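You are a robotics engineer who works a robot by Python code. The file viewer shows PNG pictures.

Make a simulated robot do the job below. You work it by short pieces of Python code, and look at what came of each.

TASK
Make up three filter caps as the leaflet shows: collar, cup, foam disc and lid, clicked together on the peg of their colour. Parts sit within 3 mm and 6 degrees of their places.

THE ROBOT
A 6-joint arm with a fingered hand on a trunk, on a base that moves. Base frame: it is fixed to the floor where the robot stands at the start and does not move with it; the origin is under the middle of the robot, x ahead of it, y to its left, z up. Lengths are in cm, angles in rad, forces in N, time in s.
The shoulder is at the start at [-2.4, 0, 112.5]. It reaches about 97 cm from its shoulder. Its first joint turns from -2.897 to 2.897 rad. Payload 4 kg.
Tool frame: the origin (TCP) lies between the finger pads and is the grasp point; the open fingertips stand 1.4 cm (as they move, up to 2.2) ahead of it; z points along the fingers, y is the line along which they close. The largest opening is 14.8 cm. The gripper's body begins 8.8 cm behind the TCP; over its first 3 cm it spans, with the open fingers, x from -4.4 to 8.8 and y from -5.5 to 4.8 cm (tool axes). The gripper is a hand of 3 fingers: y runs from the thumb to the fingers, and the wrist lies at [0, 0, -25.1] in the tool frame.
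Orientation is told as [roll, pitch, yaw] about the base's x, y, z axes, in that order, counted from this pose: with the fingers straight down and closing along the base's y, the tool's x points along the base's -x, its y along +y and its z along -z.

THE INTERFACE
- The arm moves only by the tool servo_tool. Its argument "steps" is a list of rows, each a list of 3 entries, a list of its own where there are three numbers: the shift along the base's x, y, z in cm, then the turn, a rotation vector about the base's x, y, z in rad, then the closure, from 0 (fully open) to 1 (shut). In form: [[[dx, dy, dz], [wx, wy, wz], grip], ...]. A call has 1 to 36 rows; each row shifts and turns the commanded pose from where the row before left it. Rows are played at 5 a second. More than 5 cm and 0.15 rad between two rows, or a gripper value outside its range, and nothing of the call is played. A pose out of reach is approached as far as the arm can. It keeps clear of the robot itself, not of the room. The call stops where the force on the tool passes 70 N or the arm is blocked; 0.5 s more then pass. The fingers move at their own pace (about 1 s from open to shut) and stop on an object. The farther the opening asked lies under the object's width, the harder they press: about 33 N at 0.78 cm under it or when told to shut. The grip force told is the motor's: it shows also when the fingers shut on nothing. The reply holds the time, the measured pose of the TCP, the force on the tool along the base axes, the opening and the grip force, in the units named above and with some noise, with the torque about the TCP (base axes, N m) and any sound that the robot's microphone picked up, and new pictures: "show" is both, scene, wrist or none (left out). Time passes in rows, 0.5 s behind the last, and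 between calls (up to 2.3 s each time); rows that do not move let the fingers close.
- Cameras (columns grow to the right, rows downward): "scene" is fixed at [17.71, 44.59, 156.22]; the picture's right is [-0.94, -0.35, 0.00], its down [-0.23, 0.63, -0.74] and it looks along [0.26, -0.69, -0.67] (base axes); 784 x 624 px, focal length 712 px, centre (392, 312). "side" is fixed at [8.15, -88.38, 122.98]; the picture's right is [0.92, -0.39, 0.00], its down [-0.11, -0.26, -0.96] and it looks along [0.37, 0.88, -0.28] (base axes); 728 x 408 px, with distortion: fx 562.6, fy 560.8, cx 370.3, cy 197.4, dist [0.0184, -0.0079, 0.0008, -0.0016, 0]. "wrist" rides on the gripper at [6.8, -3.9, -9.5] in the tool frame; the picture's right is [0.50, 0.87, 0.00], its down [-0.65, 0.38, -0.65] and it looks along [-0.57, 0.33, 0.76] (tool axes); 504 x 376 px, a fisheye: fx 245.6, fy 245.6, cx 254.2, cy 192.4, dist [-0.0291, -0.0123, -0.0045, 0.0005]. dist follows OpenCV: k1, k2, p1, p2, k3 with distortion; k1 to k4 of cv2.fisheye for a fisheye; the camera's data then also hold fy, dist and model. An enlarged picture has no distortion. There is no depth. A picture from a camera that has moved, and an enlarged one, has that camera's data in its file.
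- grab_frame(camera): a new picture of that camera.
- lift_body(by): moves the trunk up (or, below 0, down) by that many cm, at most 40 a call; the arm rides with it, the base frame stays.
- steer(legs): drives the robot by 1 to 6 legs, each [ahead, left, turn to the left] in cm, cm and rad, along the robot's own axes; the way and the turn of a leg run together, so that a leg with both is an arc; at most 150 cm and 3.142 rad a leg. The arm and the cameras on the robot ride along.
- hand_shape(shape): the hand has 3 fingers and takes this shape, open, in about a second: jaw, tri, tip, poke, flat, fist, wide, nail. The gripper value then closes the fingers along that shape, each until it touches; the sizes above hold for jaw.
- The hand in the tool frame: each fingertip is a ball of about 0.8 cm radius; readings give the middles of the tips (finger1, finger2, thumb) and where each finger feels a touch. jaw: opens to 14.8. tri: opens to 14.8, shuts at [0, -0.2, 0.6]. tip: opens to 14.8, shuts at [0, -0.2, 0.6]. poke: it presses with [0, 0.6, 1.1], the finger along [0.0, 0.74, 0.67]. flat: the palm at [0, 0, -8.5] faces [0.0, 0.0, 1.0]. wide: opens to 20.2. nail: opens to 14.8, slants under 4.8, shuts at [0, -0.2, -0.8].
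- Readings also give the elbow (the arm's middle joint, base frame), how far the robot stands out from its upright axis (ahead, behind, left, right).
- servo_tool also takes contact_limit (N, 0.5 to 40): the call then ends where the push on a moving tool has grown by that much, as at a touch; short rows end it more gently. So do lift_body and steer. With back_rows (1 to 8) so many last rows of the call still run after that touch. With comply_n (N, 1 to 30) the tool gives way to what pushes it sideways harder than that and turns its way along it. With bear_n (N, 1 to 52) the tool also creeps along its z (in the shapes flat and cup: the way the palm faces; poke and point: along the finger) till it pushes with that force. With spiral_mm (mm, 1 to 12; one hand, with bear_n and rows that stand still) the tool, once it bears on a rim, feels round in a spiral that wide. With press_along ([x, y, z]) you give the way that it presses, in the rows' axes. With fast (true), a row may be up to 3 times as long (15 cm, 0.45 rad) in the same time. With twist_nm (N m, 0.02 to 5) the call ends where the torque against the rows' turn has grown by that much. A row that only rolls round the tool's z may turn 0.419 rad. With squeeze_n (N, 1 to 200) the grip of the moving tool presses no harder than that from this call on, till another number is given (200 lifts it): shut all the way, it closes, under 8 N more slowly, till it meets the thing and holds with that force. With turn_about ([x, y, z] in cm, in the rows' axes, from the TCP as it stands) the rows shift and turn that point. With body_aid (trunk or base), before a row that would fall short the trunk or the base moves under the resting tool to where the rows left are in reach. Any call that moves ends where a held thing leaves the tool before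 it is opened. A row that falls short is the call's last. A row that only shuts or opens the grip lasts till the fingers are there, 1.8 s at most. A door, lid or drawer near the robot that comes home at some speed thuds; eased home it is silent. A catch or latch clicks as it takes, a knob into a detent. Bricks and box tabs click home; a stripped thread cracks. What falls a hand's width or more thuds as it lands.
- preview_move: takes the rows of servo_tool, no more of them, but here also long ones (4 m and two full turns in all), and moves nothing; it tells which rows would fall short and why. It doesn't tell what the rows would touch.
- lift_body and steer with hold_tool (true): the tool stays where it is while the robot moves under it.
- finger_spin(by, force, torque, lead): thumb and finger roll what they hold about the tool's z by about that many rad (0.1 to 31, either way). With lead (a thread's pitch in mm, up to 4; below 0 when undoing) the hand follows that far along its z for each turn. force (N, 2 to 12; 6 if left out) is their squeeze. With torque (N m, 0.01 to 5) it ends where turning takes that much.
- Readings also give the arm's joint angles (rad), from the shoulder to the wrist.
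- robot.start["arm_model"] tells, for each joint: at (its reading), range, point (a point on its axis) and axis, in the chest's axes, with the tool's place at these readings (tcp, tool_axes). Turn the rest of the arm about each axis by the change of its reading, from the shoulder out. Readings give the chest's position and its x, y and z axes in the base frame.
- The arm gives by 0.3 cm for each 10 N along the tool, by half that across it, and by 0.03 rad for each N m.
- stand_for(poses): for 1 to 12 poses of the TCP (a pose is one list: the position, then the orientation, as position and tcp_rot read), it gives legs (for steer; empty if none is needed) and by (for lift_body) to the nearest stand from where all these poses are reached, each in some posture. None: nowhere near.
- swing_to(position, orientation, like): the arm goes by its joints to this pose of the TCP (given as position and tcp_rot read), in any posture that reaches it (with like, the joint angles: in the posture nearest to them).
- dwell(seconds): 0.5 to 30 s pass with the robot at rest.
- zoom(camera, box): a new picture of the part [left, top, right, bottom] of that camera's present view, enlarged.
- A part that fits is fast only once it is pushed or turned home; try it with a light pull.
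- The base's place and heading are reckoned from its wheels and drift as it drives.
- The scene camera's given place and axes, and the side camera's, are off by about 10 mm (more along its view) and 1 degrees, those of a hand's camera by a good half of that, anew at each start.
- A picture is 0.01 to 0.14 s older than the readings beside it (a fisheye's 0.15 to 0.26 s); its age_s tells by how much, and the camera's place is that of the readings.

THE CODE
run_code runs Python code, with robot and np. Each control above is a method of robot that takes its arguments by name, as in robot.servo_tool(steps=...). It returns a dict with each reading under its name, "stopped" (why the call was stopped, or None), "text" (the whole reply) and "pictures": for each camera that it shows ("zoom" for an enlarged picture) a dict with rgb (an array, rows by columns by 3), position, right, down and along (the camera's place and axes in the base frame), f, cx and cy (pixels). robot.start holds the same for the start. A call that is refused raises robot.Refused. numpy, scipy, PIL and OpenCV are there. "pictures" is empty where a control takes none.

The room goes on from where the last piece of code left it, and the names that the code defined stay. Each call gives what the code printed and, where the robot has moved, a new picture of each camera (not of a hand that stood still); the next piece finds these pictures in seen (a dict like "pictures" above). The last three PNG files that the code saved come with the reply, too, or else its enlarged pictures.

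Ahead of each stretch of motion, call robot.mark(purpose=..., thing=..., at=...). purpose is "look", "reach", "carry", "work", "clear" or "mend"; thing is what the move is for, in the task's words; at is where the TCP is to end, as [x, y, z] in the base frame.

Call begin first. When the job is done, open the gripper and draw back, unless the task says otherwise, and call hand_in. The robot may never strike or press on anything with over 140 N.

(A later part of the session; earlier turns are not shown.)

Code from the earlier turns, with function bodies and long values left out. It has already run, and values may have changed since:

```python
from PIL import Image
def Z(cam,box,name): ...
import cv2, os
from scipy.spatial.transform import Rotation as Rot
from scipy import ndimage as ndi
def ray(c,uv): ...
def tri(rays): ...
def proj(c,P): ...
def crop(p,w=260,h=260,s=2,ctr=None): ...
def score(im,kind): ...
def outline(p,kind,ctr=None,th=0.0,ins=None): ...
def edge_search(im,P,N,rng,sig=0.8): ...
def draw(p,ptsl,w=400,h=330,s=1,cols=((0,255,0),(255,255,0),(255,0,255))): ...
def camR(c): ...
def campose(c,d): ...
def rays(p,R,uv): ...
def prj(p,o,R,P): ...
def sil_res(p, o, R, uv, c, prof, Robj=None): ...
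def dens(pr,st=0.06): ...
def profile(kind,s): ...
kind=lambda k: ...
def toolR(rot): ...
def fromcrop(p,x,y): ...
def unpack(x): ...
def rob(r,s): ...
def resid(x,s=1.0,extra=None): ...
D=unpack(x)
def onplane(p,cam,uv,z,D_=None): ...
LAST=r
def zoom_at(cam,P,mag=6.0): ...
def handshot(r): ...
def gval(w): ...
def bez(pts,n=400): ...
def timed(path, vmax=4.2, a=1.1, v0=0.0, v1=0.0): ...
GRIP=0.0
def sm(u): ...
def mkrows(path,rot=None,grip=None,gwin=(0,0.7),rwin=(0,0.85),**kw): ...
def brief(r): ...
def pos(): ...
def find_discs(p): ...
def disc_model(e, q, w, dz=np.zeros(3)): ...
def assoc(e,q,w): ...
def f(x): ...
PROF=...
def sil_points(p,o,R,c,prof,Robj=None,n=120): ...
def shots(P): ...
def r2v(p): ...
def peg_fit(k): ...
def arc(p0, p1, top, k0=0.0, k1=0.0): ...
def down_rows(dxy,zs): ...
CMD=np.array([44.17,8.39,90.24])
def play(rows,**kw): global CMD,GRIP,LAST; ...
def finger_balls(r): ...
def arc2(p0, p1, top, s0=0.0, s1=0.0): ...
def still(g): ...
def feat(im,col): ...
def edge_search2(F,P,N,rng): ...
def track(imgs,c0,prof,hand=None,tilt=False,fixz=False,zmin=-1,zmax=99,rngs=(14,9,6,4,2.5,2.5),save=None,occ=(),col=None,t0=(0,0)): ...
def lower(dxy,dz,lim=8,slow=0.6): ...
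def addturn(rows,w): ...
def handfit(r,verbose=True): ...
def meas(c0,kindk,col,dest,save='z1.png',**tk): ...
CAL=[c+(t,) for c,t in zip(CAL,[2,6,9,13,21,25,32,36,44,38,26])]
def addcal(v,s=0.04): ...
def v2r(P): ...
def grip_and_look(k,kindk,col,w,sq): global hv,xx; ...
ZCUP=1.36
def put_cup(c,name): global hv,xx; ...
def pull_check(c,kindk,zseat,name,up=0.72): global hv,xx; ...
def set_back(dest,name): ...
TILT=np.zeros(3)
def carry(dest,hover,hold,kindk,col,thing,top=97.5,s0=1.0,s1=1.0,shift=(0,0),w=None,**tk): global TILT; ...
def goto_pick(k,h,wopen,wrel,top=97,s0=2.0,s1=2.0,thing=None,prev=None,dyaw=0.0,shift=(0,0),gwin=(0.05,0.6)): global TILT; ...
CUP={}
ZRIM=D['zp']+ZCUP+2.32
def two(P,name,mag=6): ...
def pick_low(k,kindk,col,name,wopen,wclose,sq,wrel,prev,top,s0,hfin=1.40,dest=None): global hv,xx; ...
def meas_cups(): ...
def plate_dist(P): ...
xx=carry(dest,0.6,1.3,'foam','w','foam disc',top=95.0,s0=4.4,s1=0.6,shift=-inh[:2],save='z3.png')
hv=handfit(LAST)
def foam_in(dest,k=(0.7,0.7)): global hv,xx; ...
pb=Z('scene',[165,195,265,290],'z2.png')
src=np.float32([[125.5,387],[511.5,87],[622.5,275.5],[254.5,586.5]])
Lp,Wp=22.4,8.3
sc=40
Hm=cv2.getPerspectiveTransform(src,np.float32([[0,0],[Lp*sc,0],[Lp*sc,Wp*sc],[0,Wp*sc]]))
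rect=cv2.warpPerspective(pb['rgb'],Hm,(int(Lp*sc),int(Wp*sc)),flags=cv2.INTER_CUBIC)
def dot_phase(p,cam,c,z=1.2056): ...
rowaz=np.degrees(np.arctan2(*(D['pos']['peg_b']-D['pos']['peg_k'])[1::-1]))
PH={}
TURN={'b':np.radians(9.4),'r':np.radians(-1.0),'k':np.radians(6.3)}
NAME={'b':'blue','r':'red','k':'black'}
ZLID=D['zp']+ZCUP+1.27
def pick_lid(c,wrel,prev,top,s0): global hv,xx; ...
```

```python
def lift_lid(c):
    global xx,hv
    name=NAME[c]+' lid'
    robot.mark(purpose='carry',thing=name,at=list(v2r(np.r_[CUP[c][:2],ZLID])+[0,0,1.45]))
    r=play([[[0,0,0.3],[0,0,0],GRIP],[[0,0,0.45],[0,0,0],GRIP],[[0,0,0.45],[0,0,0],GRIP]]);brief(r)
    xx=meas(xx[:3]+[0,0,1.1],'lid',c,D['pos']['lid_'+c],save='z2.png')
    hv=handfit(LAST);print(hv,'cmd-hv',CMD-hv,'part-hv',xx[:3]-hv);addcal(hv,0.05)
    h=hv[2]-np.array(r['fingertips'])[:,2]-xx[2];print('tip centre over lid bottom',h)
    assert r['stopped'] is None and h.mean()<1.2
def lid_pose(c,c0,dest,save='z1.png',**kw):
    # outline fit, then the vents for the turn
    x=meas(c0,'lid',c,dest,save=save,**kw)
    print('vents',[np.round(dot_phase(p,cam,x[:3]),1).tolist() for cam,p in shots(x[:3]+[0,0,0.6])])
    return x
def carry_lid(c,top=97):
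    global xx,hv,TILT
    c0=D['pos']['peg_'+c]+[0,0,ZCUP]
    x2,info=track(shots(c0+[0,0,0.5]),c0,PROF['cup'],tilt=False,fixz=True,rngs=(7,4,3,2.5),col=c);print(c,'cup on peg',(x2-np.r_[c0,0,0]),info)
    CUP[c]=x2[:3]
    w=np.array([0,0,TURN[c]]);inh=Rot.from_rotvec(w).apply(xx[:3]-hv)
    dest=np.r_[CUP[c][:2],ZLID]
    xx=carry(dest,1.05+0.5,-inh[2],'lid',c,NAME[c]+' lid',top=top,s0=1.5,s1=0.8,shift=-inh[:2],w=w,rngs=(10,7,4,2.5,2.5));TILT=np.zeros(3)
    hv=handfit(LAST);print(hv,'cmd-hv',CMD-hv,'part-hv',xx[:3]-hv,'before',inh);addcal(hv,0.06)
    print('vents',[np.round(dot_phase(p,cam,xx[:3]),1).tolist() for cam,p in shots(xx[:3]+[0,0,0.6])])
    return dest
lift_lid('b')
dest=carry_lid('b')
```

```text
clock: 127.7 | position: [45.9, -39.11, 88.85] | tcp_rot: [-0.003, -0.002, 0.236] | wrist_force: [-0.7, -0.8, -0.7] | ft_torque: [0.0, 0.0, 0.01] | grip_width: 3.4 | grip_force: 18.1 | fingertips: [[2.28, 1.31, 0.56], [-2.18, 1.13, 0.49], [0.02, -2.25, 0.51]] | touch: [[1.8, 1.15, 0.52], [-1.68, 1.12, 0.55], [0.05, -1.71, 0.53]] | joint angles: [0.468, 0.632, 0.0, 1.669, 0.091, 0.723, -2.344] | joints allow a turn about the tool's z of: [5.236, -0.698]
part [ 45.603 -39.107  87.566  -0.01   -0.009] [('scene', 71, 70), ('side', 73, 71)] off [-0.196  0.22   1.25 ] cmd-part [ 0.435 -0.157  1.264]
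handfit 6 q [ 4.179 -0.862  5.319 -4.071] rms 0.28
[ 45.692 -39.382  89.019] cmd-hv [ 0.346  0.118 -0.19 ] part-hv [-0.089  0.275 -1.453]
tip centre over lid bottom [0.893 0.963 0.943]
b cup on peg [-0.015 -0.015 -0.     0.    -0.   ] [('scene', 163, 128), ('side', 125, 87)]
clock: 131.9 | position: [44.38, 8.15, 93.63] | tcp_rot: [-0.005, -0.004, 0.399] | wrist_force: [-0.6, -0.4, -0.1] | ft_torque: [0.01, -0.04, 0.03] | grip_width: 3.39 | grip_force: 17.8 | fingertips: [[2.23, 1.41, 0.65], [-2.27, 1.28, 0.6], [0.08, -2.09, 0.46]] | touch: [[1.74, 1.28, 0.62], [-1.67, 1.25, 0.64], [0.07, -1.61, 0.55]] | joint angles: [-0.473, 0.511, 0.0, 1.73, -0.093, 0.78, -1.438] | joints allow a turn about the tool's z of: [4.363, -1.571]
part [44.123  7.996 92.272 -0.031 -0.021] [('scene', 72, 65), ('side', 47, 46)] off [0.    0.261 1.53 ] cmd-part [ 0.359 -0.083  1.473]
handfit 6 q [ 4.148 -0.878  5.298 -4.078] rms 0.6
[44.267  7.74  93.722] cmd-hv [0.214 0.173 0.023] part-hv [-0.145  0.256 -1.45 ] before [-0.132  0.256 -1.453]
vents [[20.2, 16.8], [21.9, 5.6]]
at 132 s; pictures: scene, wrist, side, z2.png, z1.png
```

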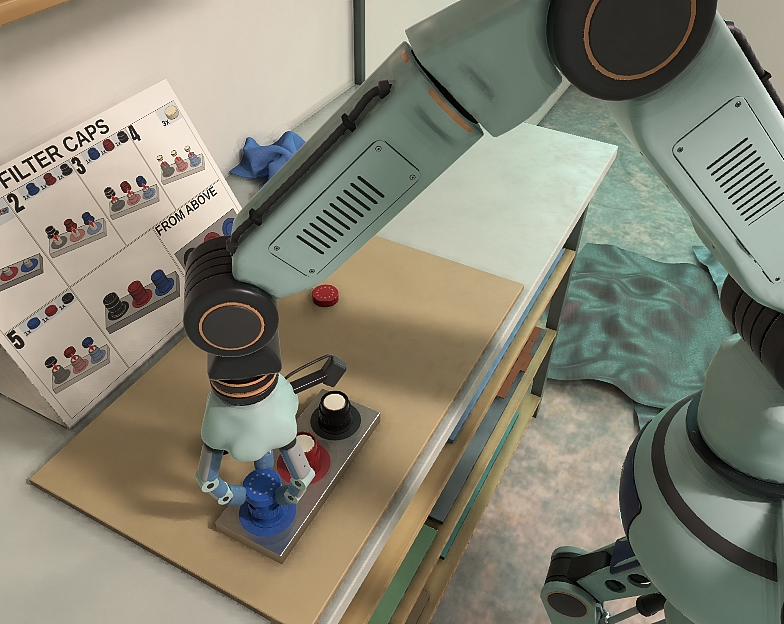

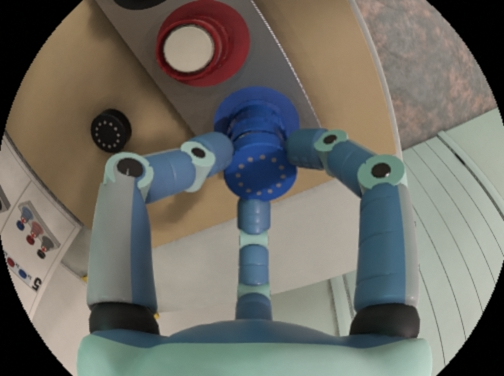

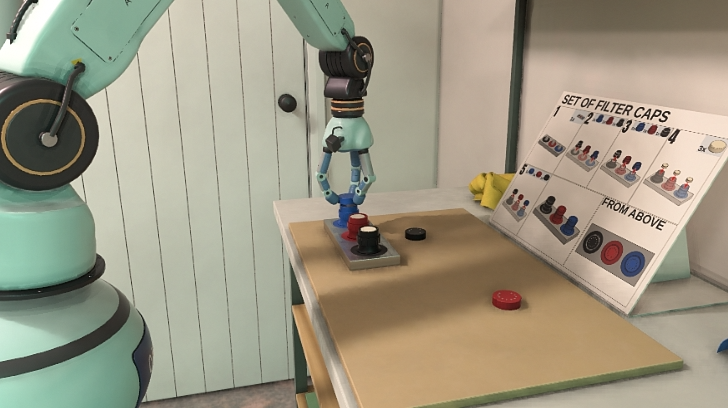

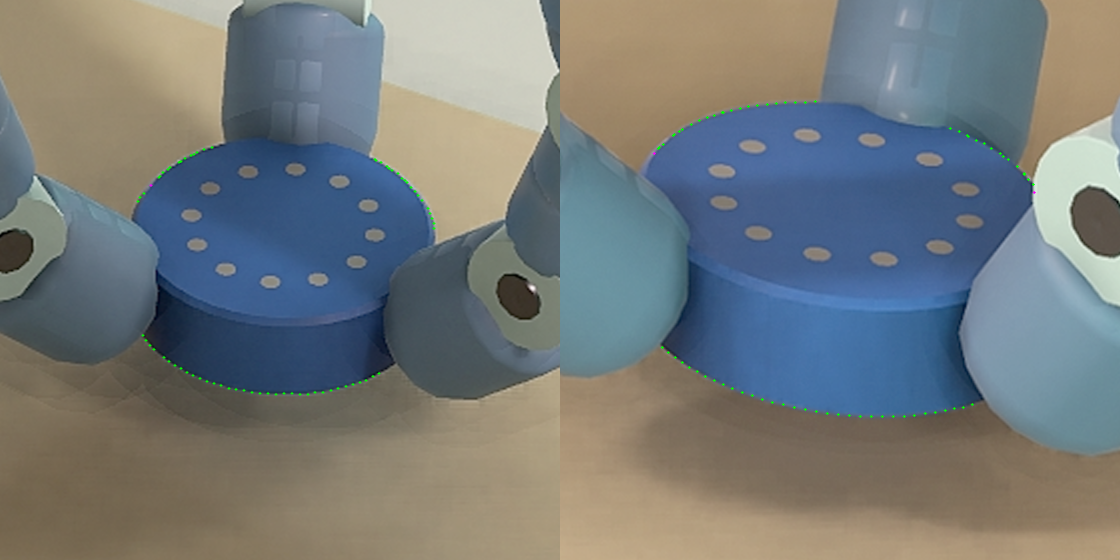

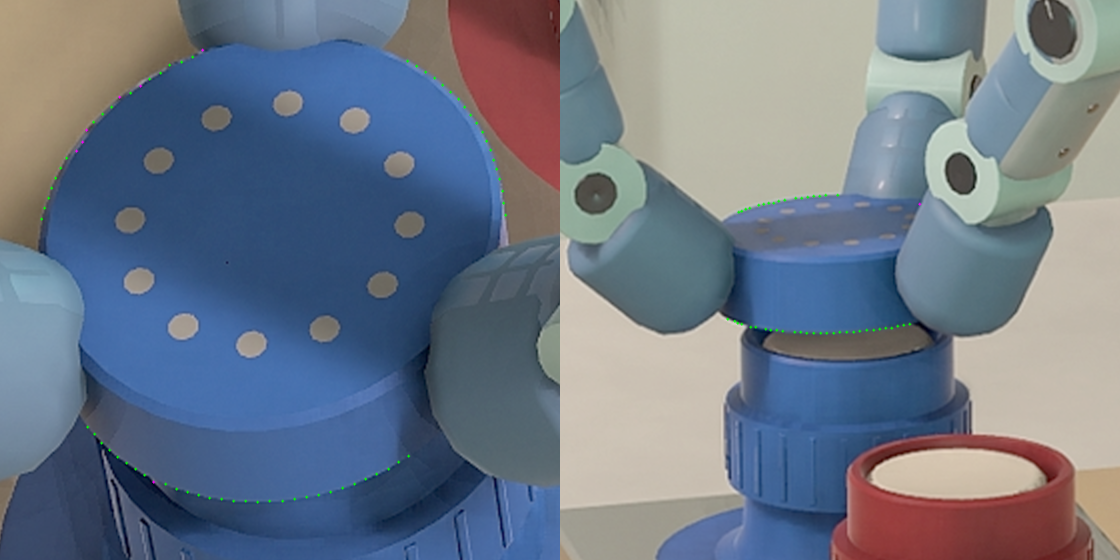

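```python
def centre_lid(c,dest):
    global xx,hv,TILT
    w=np.array([-xx[3],-xx[4],0])*0.9
    if np.linalg.norm(w)<0.015: w=w*0
    inh=xx[:3]-hv;ds=np.cross(w,inh)
    d=(dest-xx[:3])*0.8-ds;dz=xx[2]-(ZRIM+0.16)
    r=play([[[d[0]*0.6,d[1]*0.6,-dz*0.4],list(w*0.6),GRIP],[[d[0]*0.4,d[1]*0.4,-dz*0.6],list(w*0.4),GRIP]],contact_limit=4);brief(r);TILT=TILT+w
    xx=meas(np.r_[dest[:2],ZRIM+0.16],'lid',c,dest,rngs=(9,6,4,2.5,2.5))
def press_lid(c,dest,over=0.38):
    global xx
    d=dest-xx[:3]
    robot.mark(purpose='work',thing=NAME[c]+' lid',at=list(CMD+d))
    tot=-d[2]+over;n=int(np.ceil((tot-0.1)/0.22))
    r=play([[[d[0]*0.7,d[1]*0.7,-0.1],[0,0,0],GRIP]]+[[[0,0,-(tot-0.1)/n],[0,0,0],GRIP]]*n,contact_limit=16);brief(r)
    xx=meas(dest,'lid',c,dest,save='z2.png',rngs=(12,8,6,4,2.5))
    return r
centre_lid('b',dest)
if np.hypot(*(xx[:2]-dest[:2]))<0.12 and np.hypot(*xx[3:])<0.04: r=press_lid('b',dest)
```

```text
clock: 132.7 | position: [44.46, 7.83, 93.35] | tcp_rot: [0.026, 0.0, 0.401] | wrist_force: [0.4, 0.4, 0.1] | ft_torque: [-0.03, 0.03, 0.0] | grip_width: 3.41 | grip_force: 17.3 | fingertips: [[2.29, 1.32, 0.56], [-2.13, 1.41, 0.56], [0.08, -2.09, 0.46]] | touch: [[1.81, 1.16, 0.57], [-1.69, 1.33, 0.46], [0.13, -1.6, 0.5]] | joint angles: [-0.45, 0.513, 0.0, 1.735, -0.044, 0.773, -1.494] | joints allow a turn about the tool's z of: [4.363, -1.396]
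part [44.057  7.704 92.007  0.015  0.005] [('scene', 73, 58), ('side', 43, 41)] off [-0.065 -0.031  1.266] cmd-part [ 0.451 -0.041  1.417]
clock: 135.0 | position: [44.33, 7.69, 92.18] | tcp_rot: [0.029, 0.004, 0.401] | wrist_force: [-0.2, 0.0, 7.8] | ft_torque: [-0.03, -0.03, 0.0] | grip_width: 3.4 | grip_force: 18.0 | fingertips: [[2.28, 1.46, 0.44], [-2.15, 1.35, 0.47], [0.08, -2.09, 0.46]] | touch: [[1.83, 1.3, 0.52], [-1.75, 1.32, 0.46], [0.11, -1.59, 0.55]] | joint angles: [-0.449, 0.538, 0.0, 1.733, -0.042, 0.757, -1.497] | joints allow a turn about the tool's z of: [4.363, -1.396]
part [44.048  7.696 90.972  0.001  0.005] [('scene', 75, 53), ('side', 42, 37)] off [-0.075 -0.039  0.231] cmd-part [ 0.506 -0.011  0.807]
at 135 s; pictures: scene, wrist, side, z1.png, z2.png
```

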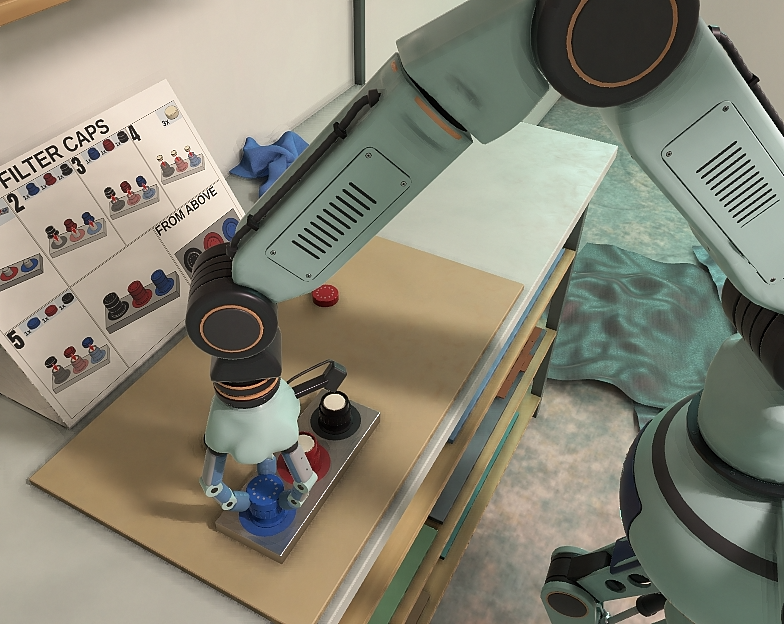

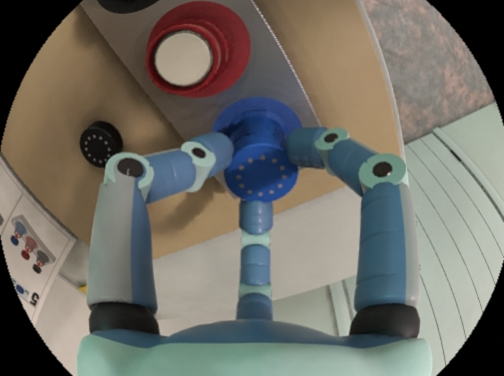

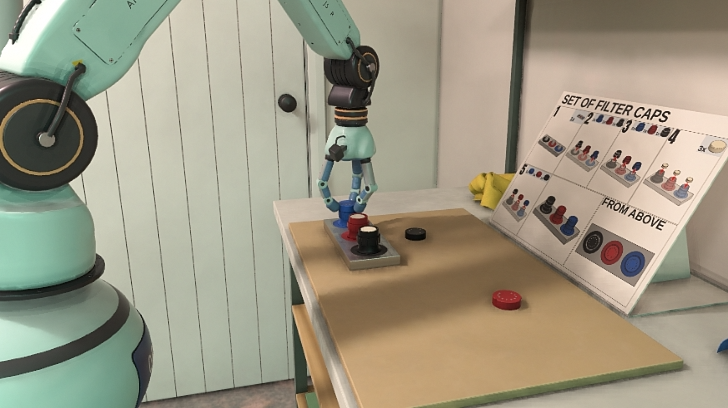

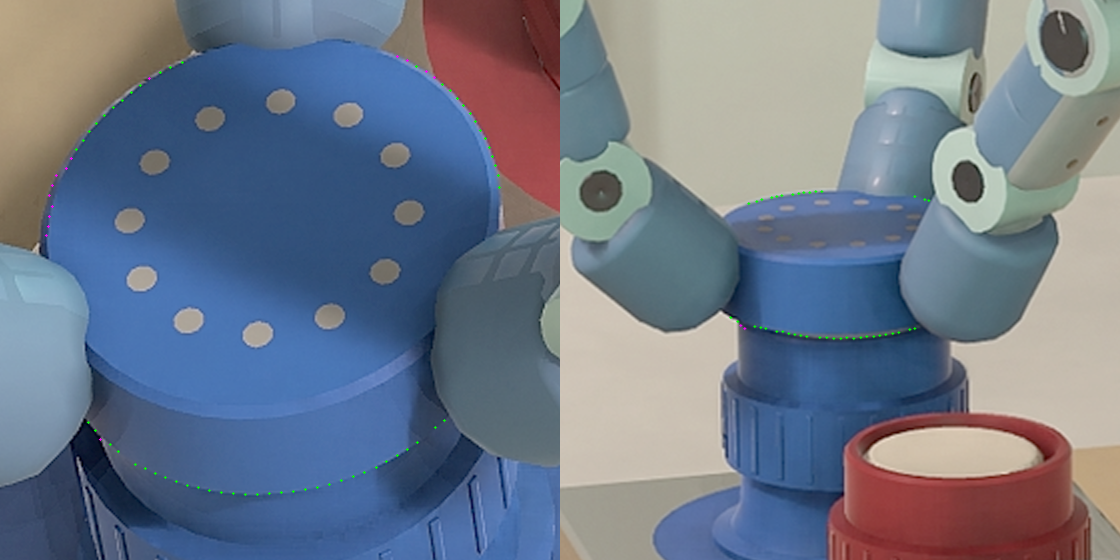

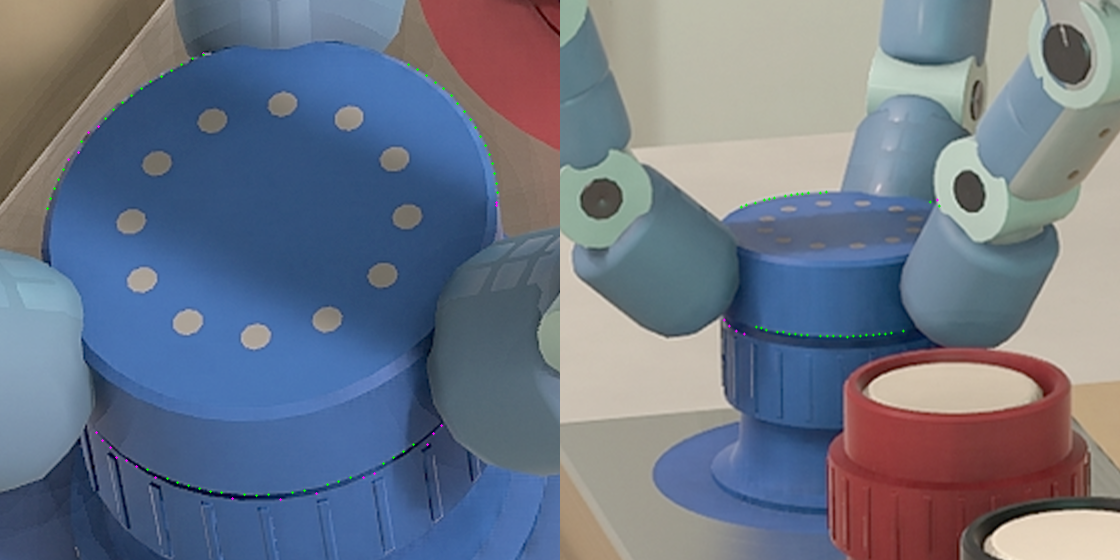

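```python
r=play([[[0,0,-0.13],[0,0,0],GRIP]]*3);brief(r)
xx=meas(xx[:3]-[0,0,0.1],'lid','b',dest,save='z2.png',rngs=(10,8,6,4,2.5))
```

```text
clock: 136.0 | position: [44.46, 7.87, 92.09] | tcp_rot: [0.029, 0.003, 0.401] | wrist_force: [-0.1, -1.8, 14.1] | ft_torque: [-0.04, 0.05, 0.02] | grip_width: 3.37 | grip_force: 18.1 | fingertips: [[2.28, 1.46, 0.44], [-2.15, 1.35, 0.48], [0.08, -2.09, 0.46]] | touch: [[1.84, 1.24, 0.51], [-1.84, 1.19, 0.51], [0.16, -1.53, 0.51]] | joint angles: [-0.45, 0.543, 0.0, 1.731, -0.044, 0.754, -1.496] | joints allow a turn about the tool's z of: [4.363, -1.396] | heard: snap
part [44.099  7.679 90.862 -0.001  0.003] [('scene', 71, 48), ('side', 45, 42)] off [-0.023 -0.056  0.12 ] cmd-part [0.455 0.006 0.527]
at 136 s; pictures: scene, wrist, side, z2.png
```

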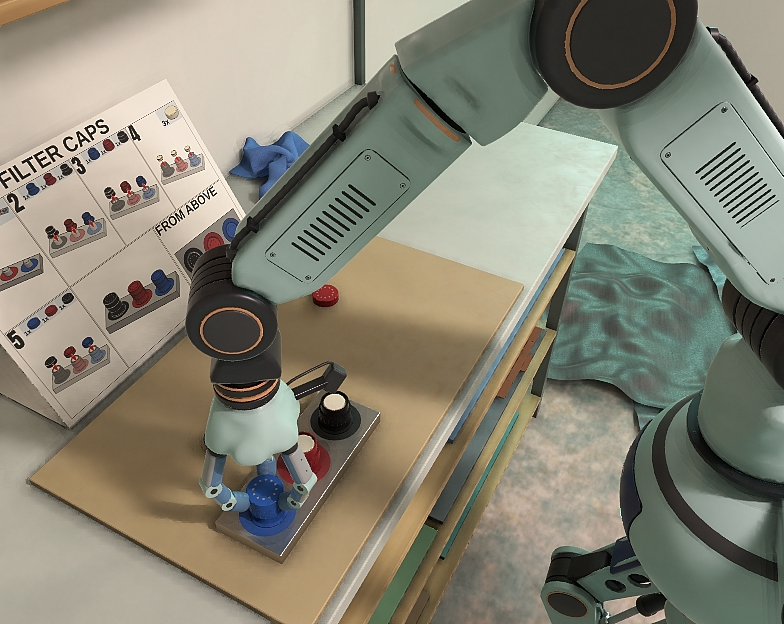

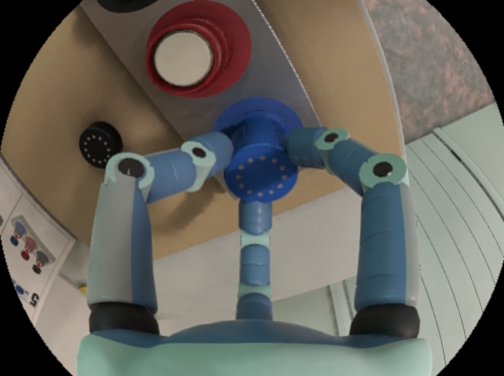

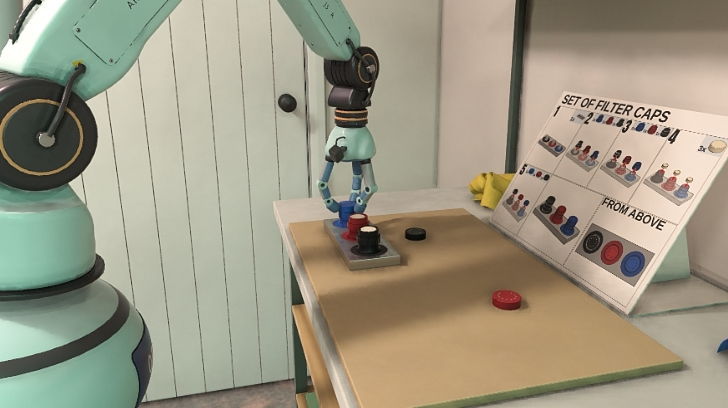

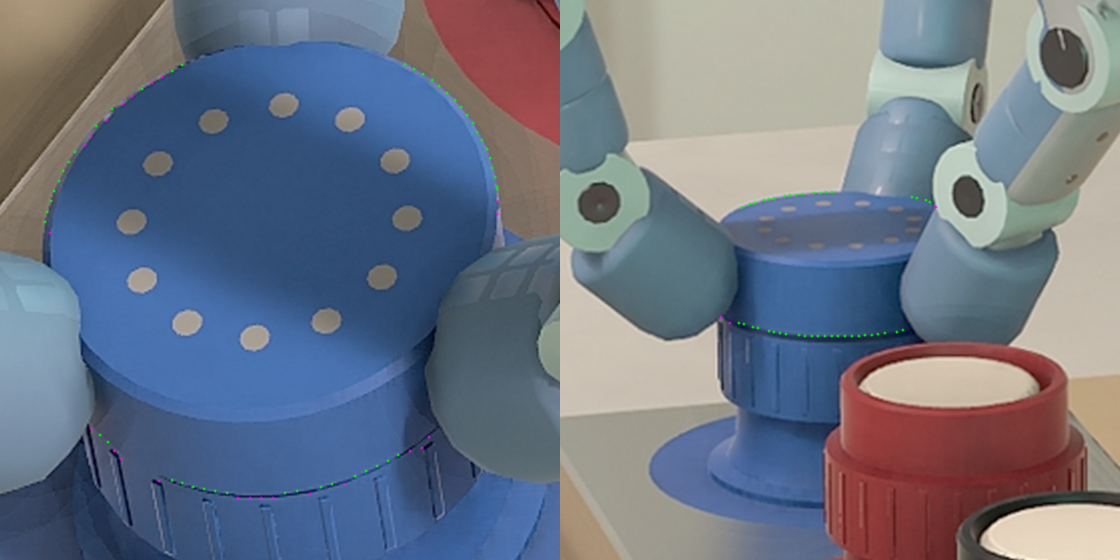

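```python
ZLID=90.865
lift,cl,dest=pull_check('b','lid',ZLID,'blue lid',up=1.15)
assert lift>0.12 and cl>0.6*lift
set_back(dest,'blue lid')
pick_lid('r',5.0,'blue lid',96.5,1.5)
c0=np.r_[D['pos']['peg_b'][:2],ZLID]
x2,info=track(shots(c0+[0,0,0.0]),c0,PROF['lid'],tilt=True,save='z2.png',rngs=(6,4,2.5));print('blue lid',(x2-np.r_[c0,0,0]),info)
```

```text
clock: 136.9 | position: [44.43, 7.81, 92.57] | tcp_rot: [0.029, 0.008, 0.4] | wrist_force: [0.8, -0.2, -0.7] | ft_torque: [-0.02, -0.03, -0.01] | grip_width: 3.4 | grip_force: 18.3 | fingertips: [[2.28, 1.46, 0.44], [-2.15, 1.35, 0.48], [0.08, -2.09, 0.46]] | touch: [[1.79, 1.17, 0.55], [-1.71, 1.2, 0.54], [0.06, -1.55, 0.52]] | joint angles: [-0.45, 0.531, 0.0, 1.731, -0.044, 0.768, -1.494] | joints allow a turn about the tool's z of: [4.363, -1.396]
part [44.045  7.704 91.261  0.025  0.01 ] [('scene', 71, 61), ('side', 47, 40)] off [-0.092 -0.046  0.396] cmd-part [ 0.509 -0.02   1.277]
collar lifted 0.46804638944416865 part lifted 0.39634617029520314 [('scene', 78, 36), ('side', 42, 19)]
handfit 6 q [ 4.169 -1.023  5.34  -4.22 ] rms 0.52
[44.207  7.424 92.541] cmd-hv [ 0.347  0.26  -0.002] part-hv [-0.162  0.28  -1.28 ]
clock: 137.7 | position: [44.55, 7.98, 92.11] | tcp_rot: [0.029, 0.008, 0.4] | wrist_force: [-0.4, -0.3, 1.2] | ft_torque: [0.02, 0.0, 0.01] | grip_width: 3.42 | grip_force: 17.5 | fingertips: [[2.28, 1.46, 0.44], [-2.15, 1.35, 0.48], [0.08, -2.09, 0.46]] | touch: [[1.81, 1.34, 0.48], [-1.73, 1.16, 0.44], [0.1, -1.68, 0.5]] | joint angles: [-0.45, 0.541, 0.0, 1.726, -0.044, 0.763, -1.496] | joints allow a turn about the tool's z of: [4.363, -1.396]
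clock: 142.4 | position: [53.64, -28.51, 88.02] | tcp_rot: [-0.001, 0.0, 0.413] | wrist_force: [0.2, 0.6, 0.5] | ft_torque: [0.01, -0.03, 0.0] | grip_width: 5.57 | grip_force: 0.1 | fingertips: [[3.03, 1.71, 0.59], [-2.97, 1.84, 0.59], [0.01, -3.58, 0.48]] | joint angles: [0.237, 0.712, 0.0, 1.508, 0.042, 0.792, -2.25] | joints allow a turn about the tool's z of: [5.236, -0.698]
cmd [ 53.93 -28.62  87.97]
handfit 6 q [ 4.957 -0.972  5.855 -4.258] rms 0.25
[ 53.5   -28.732  88.201] cmd-hv [ 0.432  0.114 -0.235] part-hv [ 0.07   0.02  -1.885]
clock: 143.3 | position: [53.82, -28.46, 87.63] | tcp_rot: [0.001, 0.0, 0.413] | wrist_force: [-0.7, 0.0, 5.4] | ft_torque: [0.07, 0.07, -0.03] | grip_width: 5.62 | grip_force: 0.0 | fingertips: [[3.03, 1.71, 0.59], [-3.01, 1.68, 0.63], [0.01, -3.58, 0.48]] | touch: [[3.03, 1.82, 1.53], [-2.99, 1.76, 1.53], -] | joint angles: [0.236, 0.723, 0.0, 1.501, 0.044, 0.789, -2.25] | joints allow a turn about the tool's z of: [5.236, -0.698]
clock: 144.0 | position: [53.74, -28.46, 87.8] | tcp_rot: [0.001, 0.0, 0.413] | wrist_force: [-1.7, 1.5, 6.8] | mean force: [-0.84, 0.33, 6.11] | ft_torque: [0.1, 0.12, 0.03] | grip_width: 3.2 | grip_force: 16.4 | fingertips: [[2.38, 1.34, 0.68], [-2.35, 1.3, 0.77], [0.03, -2.47, 0.62]] | touch: [[2.26, 1.24, 1.39], [-2.05, 1.37, 1.27], [-0.02, -1.8, 0.59]] | joint angles: [0.236, 0.721, 0.0, 1.501, 0.044, 0.792, -2.25] | joints allow a turn about the tool's z of: [5.236, -0.698]
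part [ 53.461 -28.455  86.311   0.001  -0.002] [('scene', 80, 66), ('side', 74, 69)] off [-0.109  0.257 -0.004] cmd-part [ 0.513 -0.151  1.169]
handfit 6 q [ 4.247 -0.776  5.332 -4.006] rms 0.54
[ 53.548 -28.643  87.99 ] cmd-hv [ 0.426  0.037 -0.51 ] part-hv [-0.087  0.188 -1.679]
tip centre over lid bottom [0.999 0.909 1.059]
blue lid [ 0.023  0.036  0.021 -0.002  0.   ] [('scene', 130, 93), ('side', 112, 105)]
at 144 s; pictures: scene, wrist, side, z3.png, z1.png, z2.png
```

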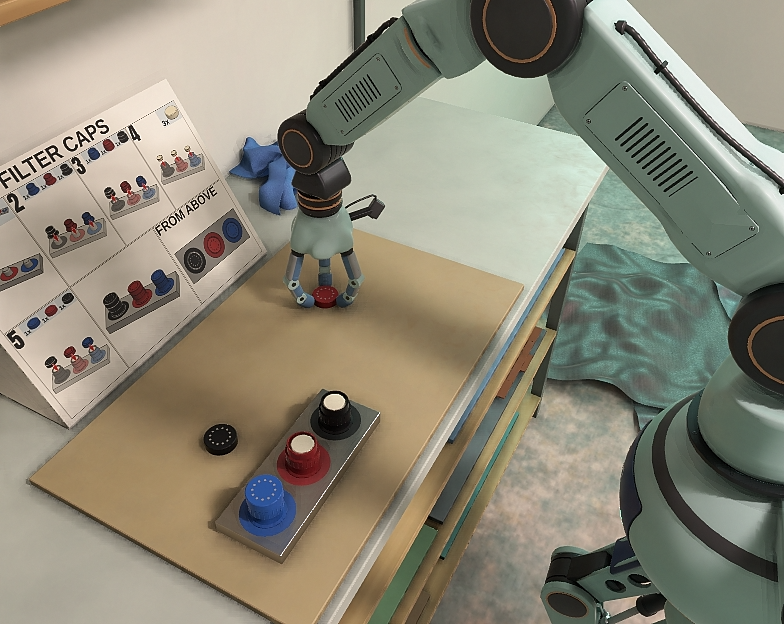

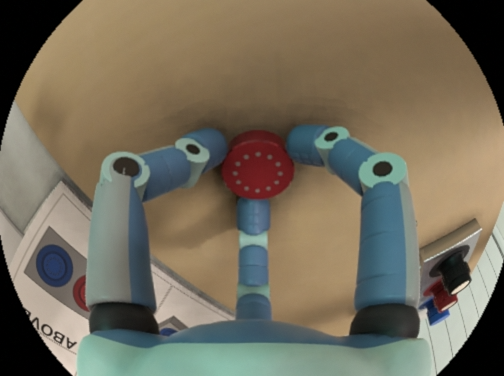

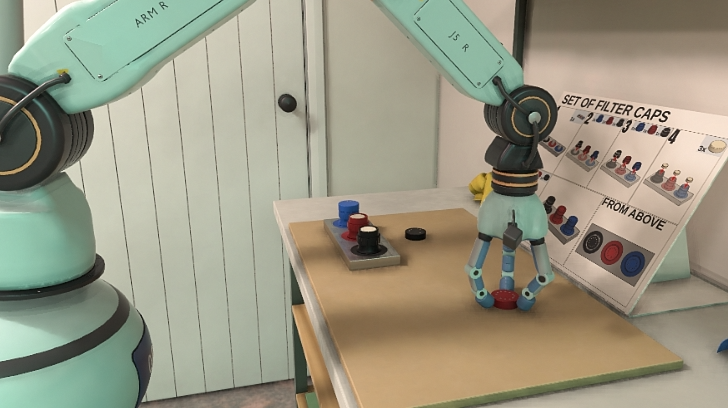

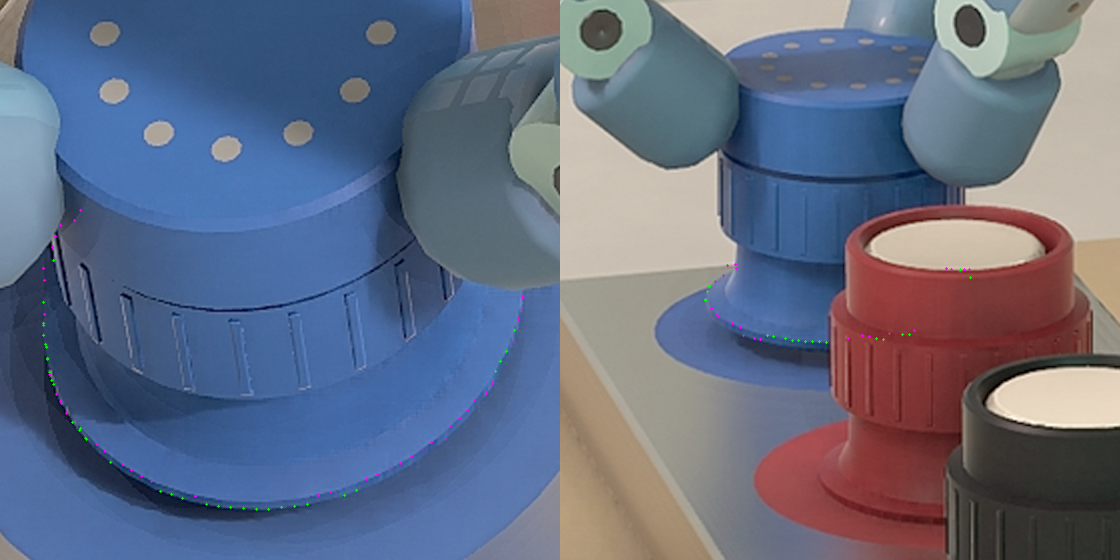

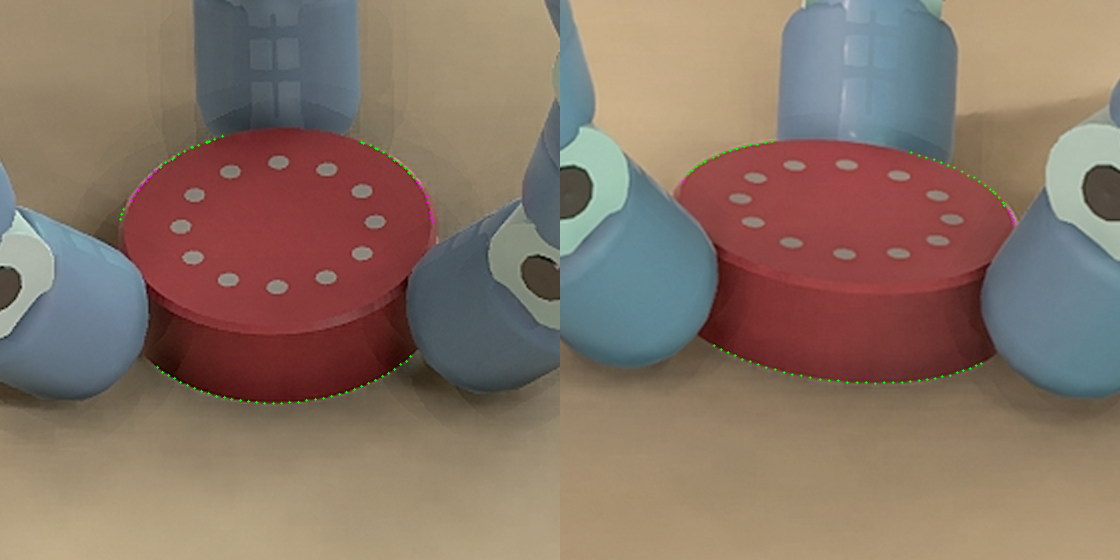

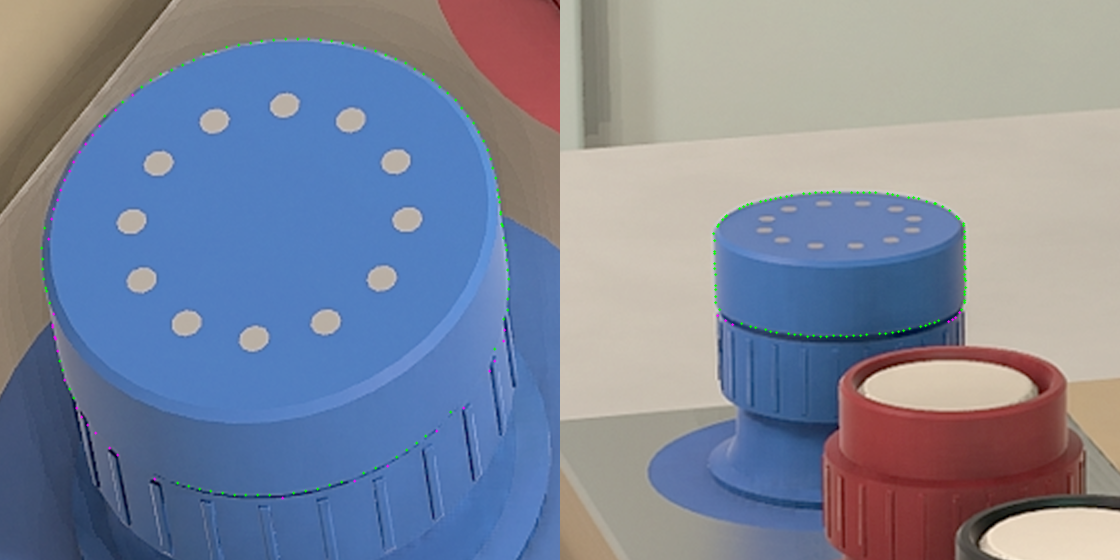

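```python
robot.mark(purpose='carry',thing='red lid',at=list(v2r(np.r_[CUP['r'][:2],ZLID])+[0,0,1.45]))
r=play([[[0,0,z],[0,0,0],GRIP] for z in(0.08,0.08,0.08,0.1,0.2,0.35,0.4)]);brief(r)
xx=meas(xx[:3]+[0,0,1.05],'lid','r',D['pos']['lid_r'],save='z2.png')
hv=handfit(LAST);print(hv,'cmd-hv',CMD-hv,'part-hv',xx[:3]-hv);CAL.pop();addcal(hv,0.05)
h=hv[2]-np.array(r['fingertips'])[:,2]-xx[2];print('tip centre over lid bottom',h)
```

```text
clock: 145.9 | position: [53.83, -28.56, 88.86] | tcp_rot: [-0.003, -0.002, 0.413] | wrist_force: [0.1, 0.8, 0.6] | ft_torque: [-0.01, -0.01, -0.02] | grip_width: 3.46 | grip_force: 17.7 | fingertips: [[2.29, 1.28, 0.62], [-2.18, 1.19, 0.53], [0.01, -2.16, 0.55]] | touch: [[1.8, 1.13, 0.58], [-1.65, 1.07, 0.48], [0.11, -1.72, 0.47]] | joint angles: [0.237, 0.702, 0.0, 1.501, 0.042, 0.808, -2.25] | joints allow a turn about the tool's z of: [5.236, -0.698]
part [ 53.473 -28.572  87.525  -0.006  -0.014] [('scene', 66, 60), ('side', 65, 64)] off [-0.096  0.14   1.21 ] cmd-part [ 0.501 -0.034  1.244]
handfit 6 q [ 4.189 -0.815  5.324 -4.028] rms 0.44
[ 53.61  -28.793  89.023] cmd-hv [ 0.364  0.186 -0.253] part-hv [-0.137  0.221 -1.498]
tip centre over lid bottom [0.878 0.968 0.948]
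at 146 s; pictures: scene, wrist, side, z2.png
```

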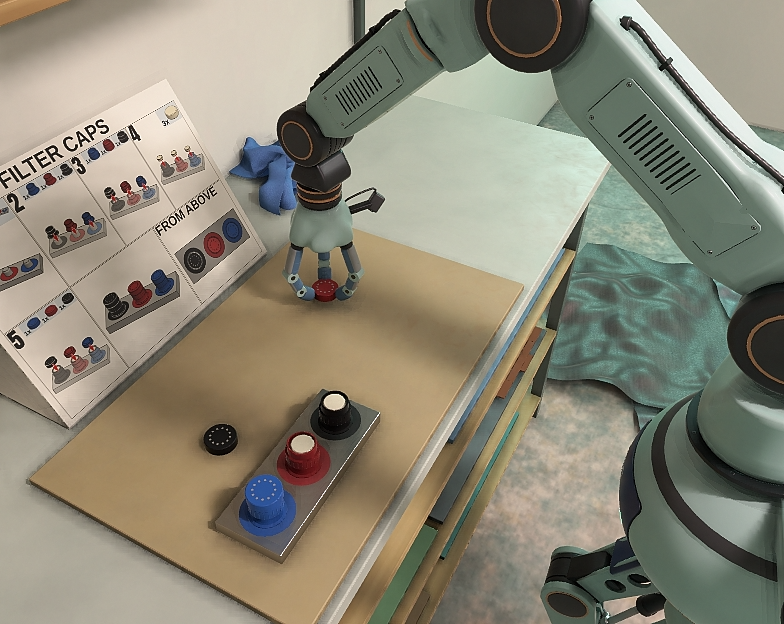

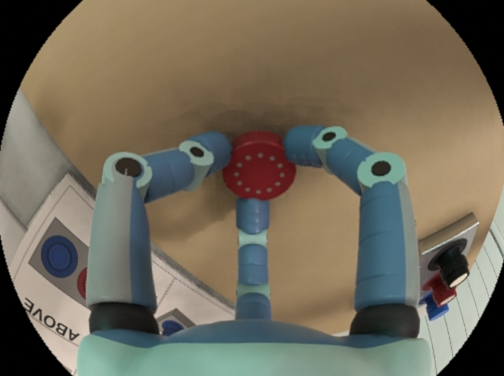

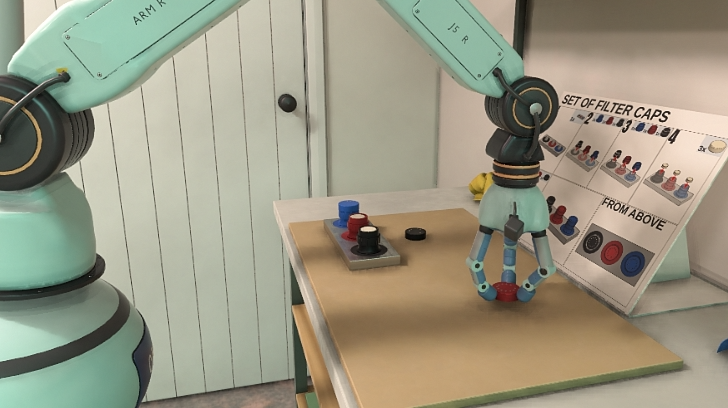

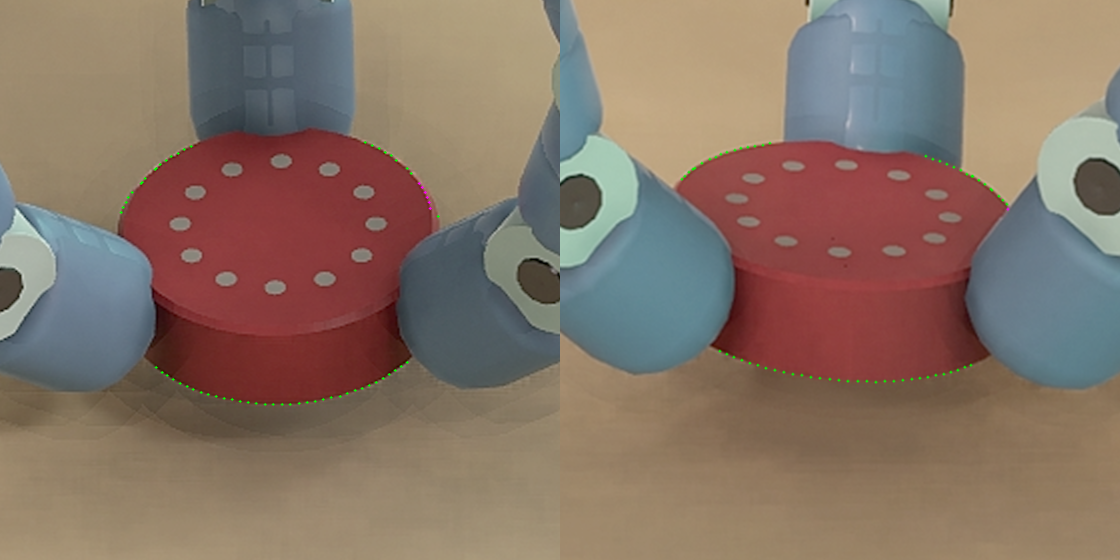

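```python
def carry_lid(c,top=97,s0=1.5):
    global xx,hv,TILT
    c0=D['pos']['peg_'+c]+[0,0,ZCUP]
    x2,info=track(shots(c0+[0,0,0.5]),c0,PROF['cup'],tilt=False,fixz=True,rngs=(7,4,3,2.5),col=c);print(c,'cup on peg',(x2-np.r_[c0,0,0]),info)
    CUP[c]=x2[:3]
    wt=np.array([-xx[3],-xx[4],0])*0.9+[0.005,0.003,0]
    w=np.array([0,0,TURN[c]])+wt;inh=Rot.from_rotvec(w).apply(xx[:3]-hv)
    dest=np.r_[CUP[c][:2],ZLID]
    xx=carry(dest,1.42,-inh[2],'lid',c,NAME[c]+' lid',top=top,s0=s0,s1=0.8,shift=-inh[:2],w=w,rngs=(10,7,4,2.5,2.5));TILT=wt
    hv=handfit(LAST);print(hv,'cmd-hv',CMD-hv,'part-hv',xx[:3]-hv,'before',inh);addcal(hv,0.06)
    print('vents',[np.round(dot_phase(p,cam,xx[:3]),1).tolist() for cam,p in shots(xx[:3]+[0,0,0.6])])
    assert LAST['stopped'] is None and np.linalg.norm(xx[:3]-hv-inh)<0.2
    return dest
def fit_lid(c,dest):
    if np.hypot(*(xx[:2]-dest[:2]))>0.11 or np.hypot(*xx[3:])>0.04: centre_lid(c,dest)
    assert np.hypot(*(xx[:2]-dest[:2]))<0.12 and np.hypot(*xx[3:])<0.045
    return press_lid(c,dest,over=0.85)
def press_lid(c,dest,over=0.85):
    global xx
    d=dest-xx[:3]
    robot.mark(purpose='work',thing=NAME[c]+' lid',at=list(CMD+d))
    tot=-d[2]+over;n=int(np.ceil((tot-0.1)/0.22))
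    r=play([[[d[0]*0.7,d[1]*0.7,-0.1],[0,0,0],GRIP]]+[[[0,0,-(tot-0.1)/n],[0,0,0],GRIP]]*n,contact_limit=20);brief(r)
    xx=meas(dest,'lid',c,dest,save='z2.png',rngs=(10,8,6,4,2.5))
    return r
dest=carry_lid('r')
r=fit_lid('r',dest)
```

```text
r cup on peg [ 0.003 -0.002  0.     0.    -0.   ] [('scene', 163, 125), ('side', 118, 82)]
clock: 149.4 | position: [43.38, 0.89, 93.93] | tcp_rot: [0.013, 0.011, 0.401] | wrist_force: [0.5, 0.1, 0.7] | ft_torque: [0.04, 0.02, -0.01] | grip_width: 3.43 | grip_force: 18.2 | fingertips: [[2.26, 1.33, 0.62], [-2.05, 1.27, 0.47], [0.03, -2.07, 0.49]] | touch: [[1.89, 1.28, 0.62], [-1.61, 1.2, 0.46], [0.03, -1.65, 0.51]] | joint angles: [-0.339, 0.433, 0.0, 1.857, -0.049, 0.738, -1.602] | joints allow a turn about the tool's z of: [4.538, -1.396]
part [43.051  0.811 92.557 -0.009  0.003] [('scene', 70, 60), ('side', 47, 42)] off [-0.159  0.161  1.692] cmd-part [ 0.577 -0.066  1.221]
handfit 6 q [ 4.175 -0.818  5.288 -4.037] rms 0.53
[43.222  0.544 94.047] cmd-hv [ 0.406  0.201 -0.269] part-hv [-0.171  0.267 -1.49 ] before [-0.157  0.239 -1.493]
vents [[22.1, 18.6], [22.7, 5.9]]
clock: 150.3 | position: [43.6, 0.75, 93.26] | tcp_rot: [0.013, 0.011, 0.401] | wrist_force: [-0.3, -0.5, 0.4] | ft_torque: [0.02, 0.01, 0.03] | grip_width: 3.43 | grip_force: 17.9 | fingertips: [[2.26, 1.33, 0.62], [-2.05, 1.27, 0.47], [0.03, -2.07, 0.49]] | touch: [[1.85, 1.17, 0.6], [-1.65, 1.21, 0.46], [0.14, -1.54, 0.49]] | joint angles: [-0.333, 0.443, 0.0, 1.861, -0.049, 0.723, -1.607] | joints allow a turn about the tool's z of: [4.538, -1.396]
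part [43.127  0.614 91.953 -0.01   0.003] [('scene', 72, 63), ('side', 44, 43)] off [-0.084 -0.036  1.088] cmd-part [0.629 0.002 1.219]
clock: 152.8 | position: [43.7, 0.79, 92.03] | tcp_rot: [0.015, 0.006, 0.403] | wrist_force: [-0.7, 0.2, 17.2] | ft_torque: [0.06, 0.04, 0.01] | grip_width: 3.51 | grip_force: 17.9 | fingertips: [[2.38, 1.45, 0.49], [-2.05, 1.27, 0.47], [-0.03, -1.94, 0.4]] | touch: [[1.92, 1.3, 0.47], [-1.55, 1.26, 0.48], [0.06, -1.6, 0.4]] | joint angles: [-0.33, 0.473, 0.0, 1.859, -0.047, 0.693, -1.613] | joints allow a turn about the tool's z of: [4.538, -1.396] | heard: snap
part [43.288  0.615 90.851  0.003  0.006] [('scene', 73, 53), ('side', 52, 45)] off [ 0.078 -0.035 -0.014] cmd-part [0.527 0.026 0.383]
at 153 s; pictures: scene, wrist, side, z1.png, z2.png
```

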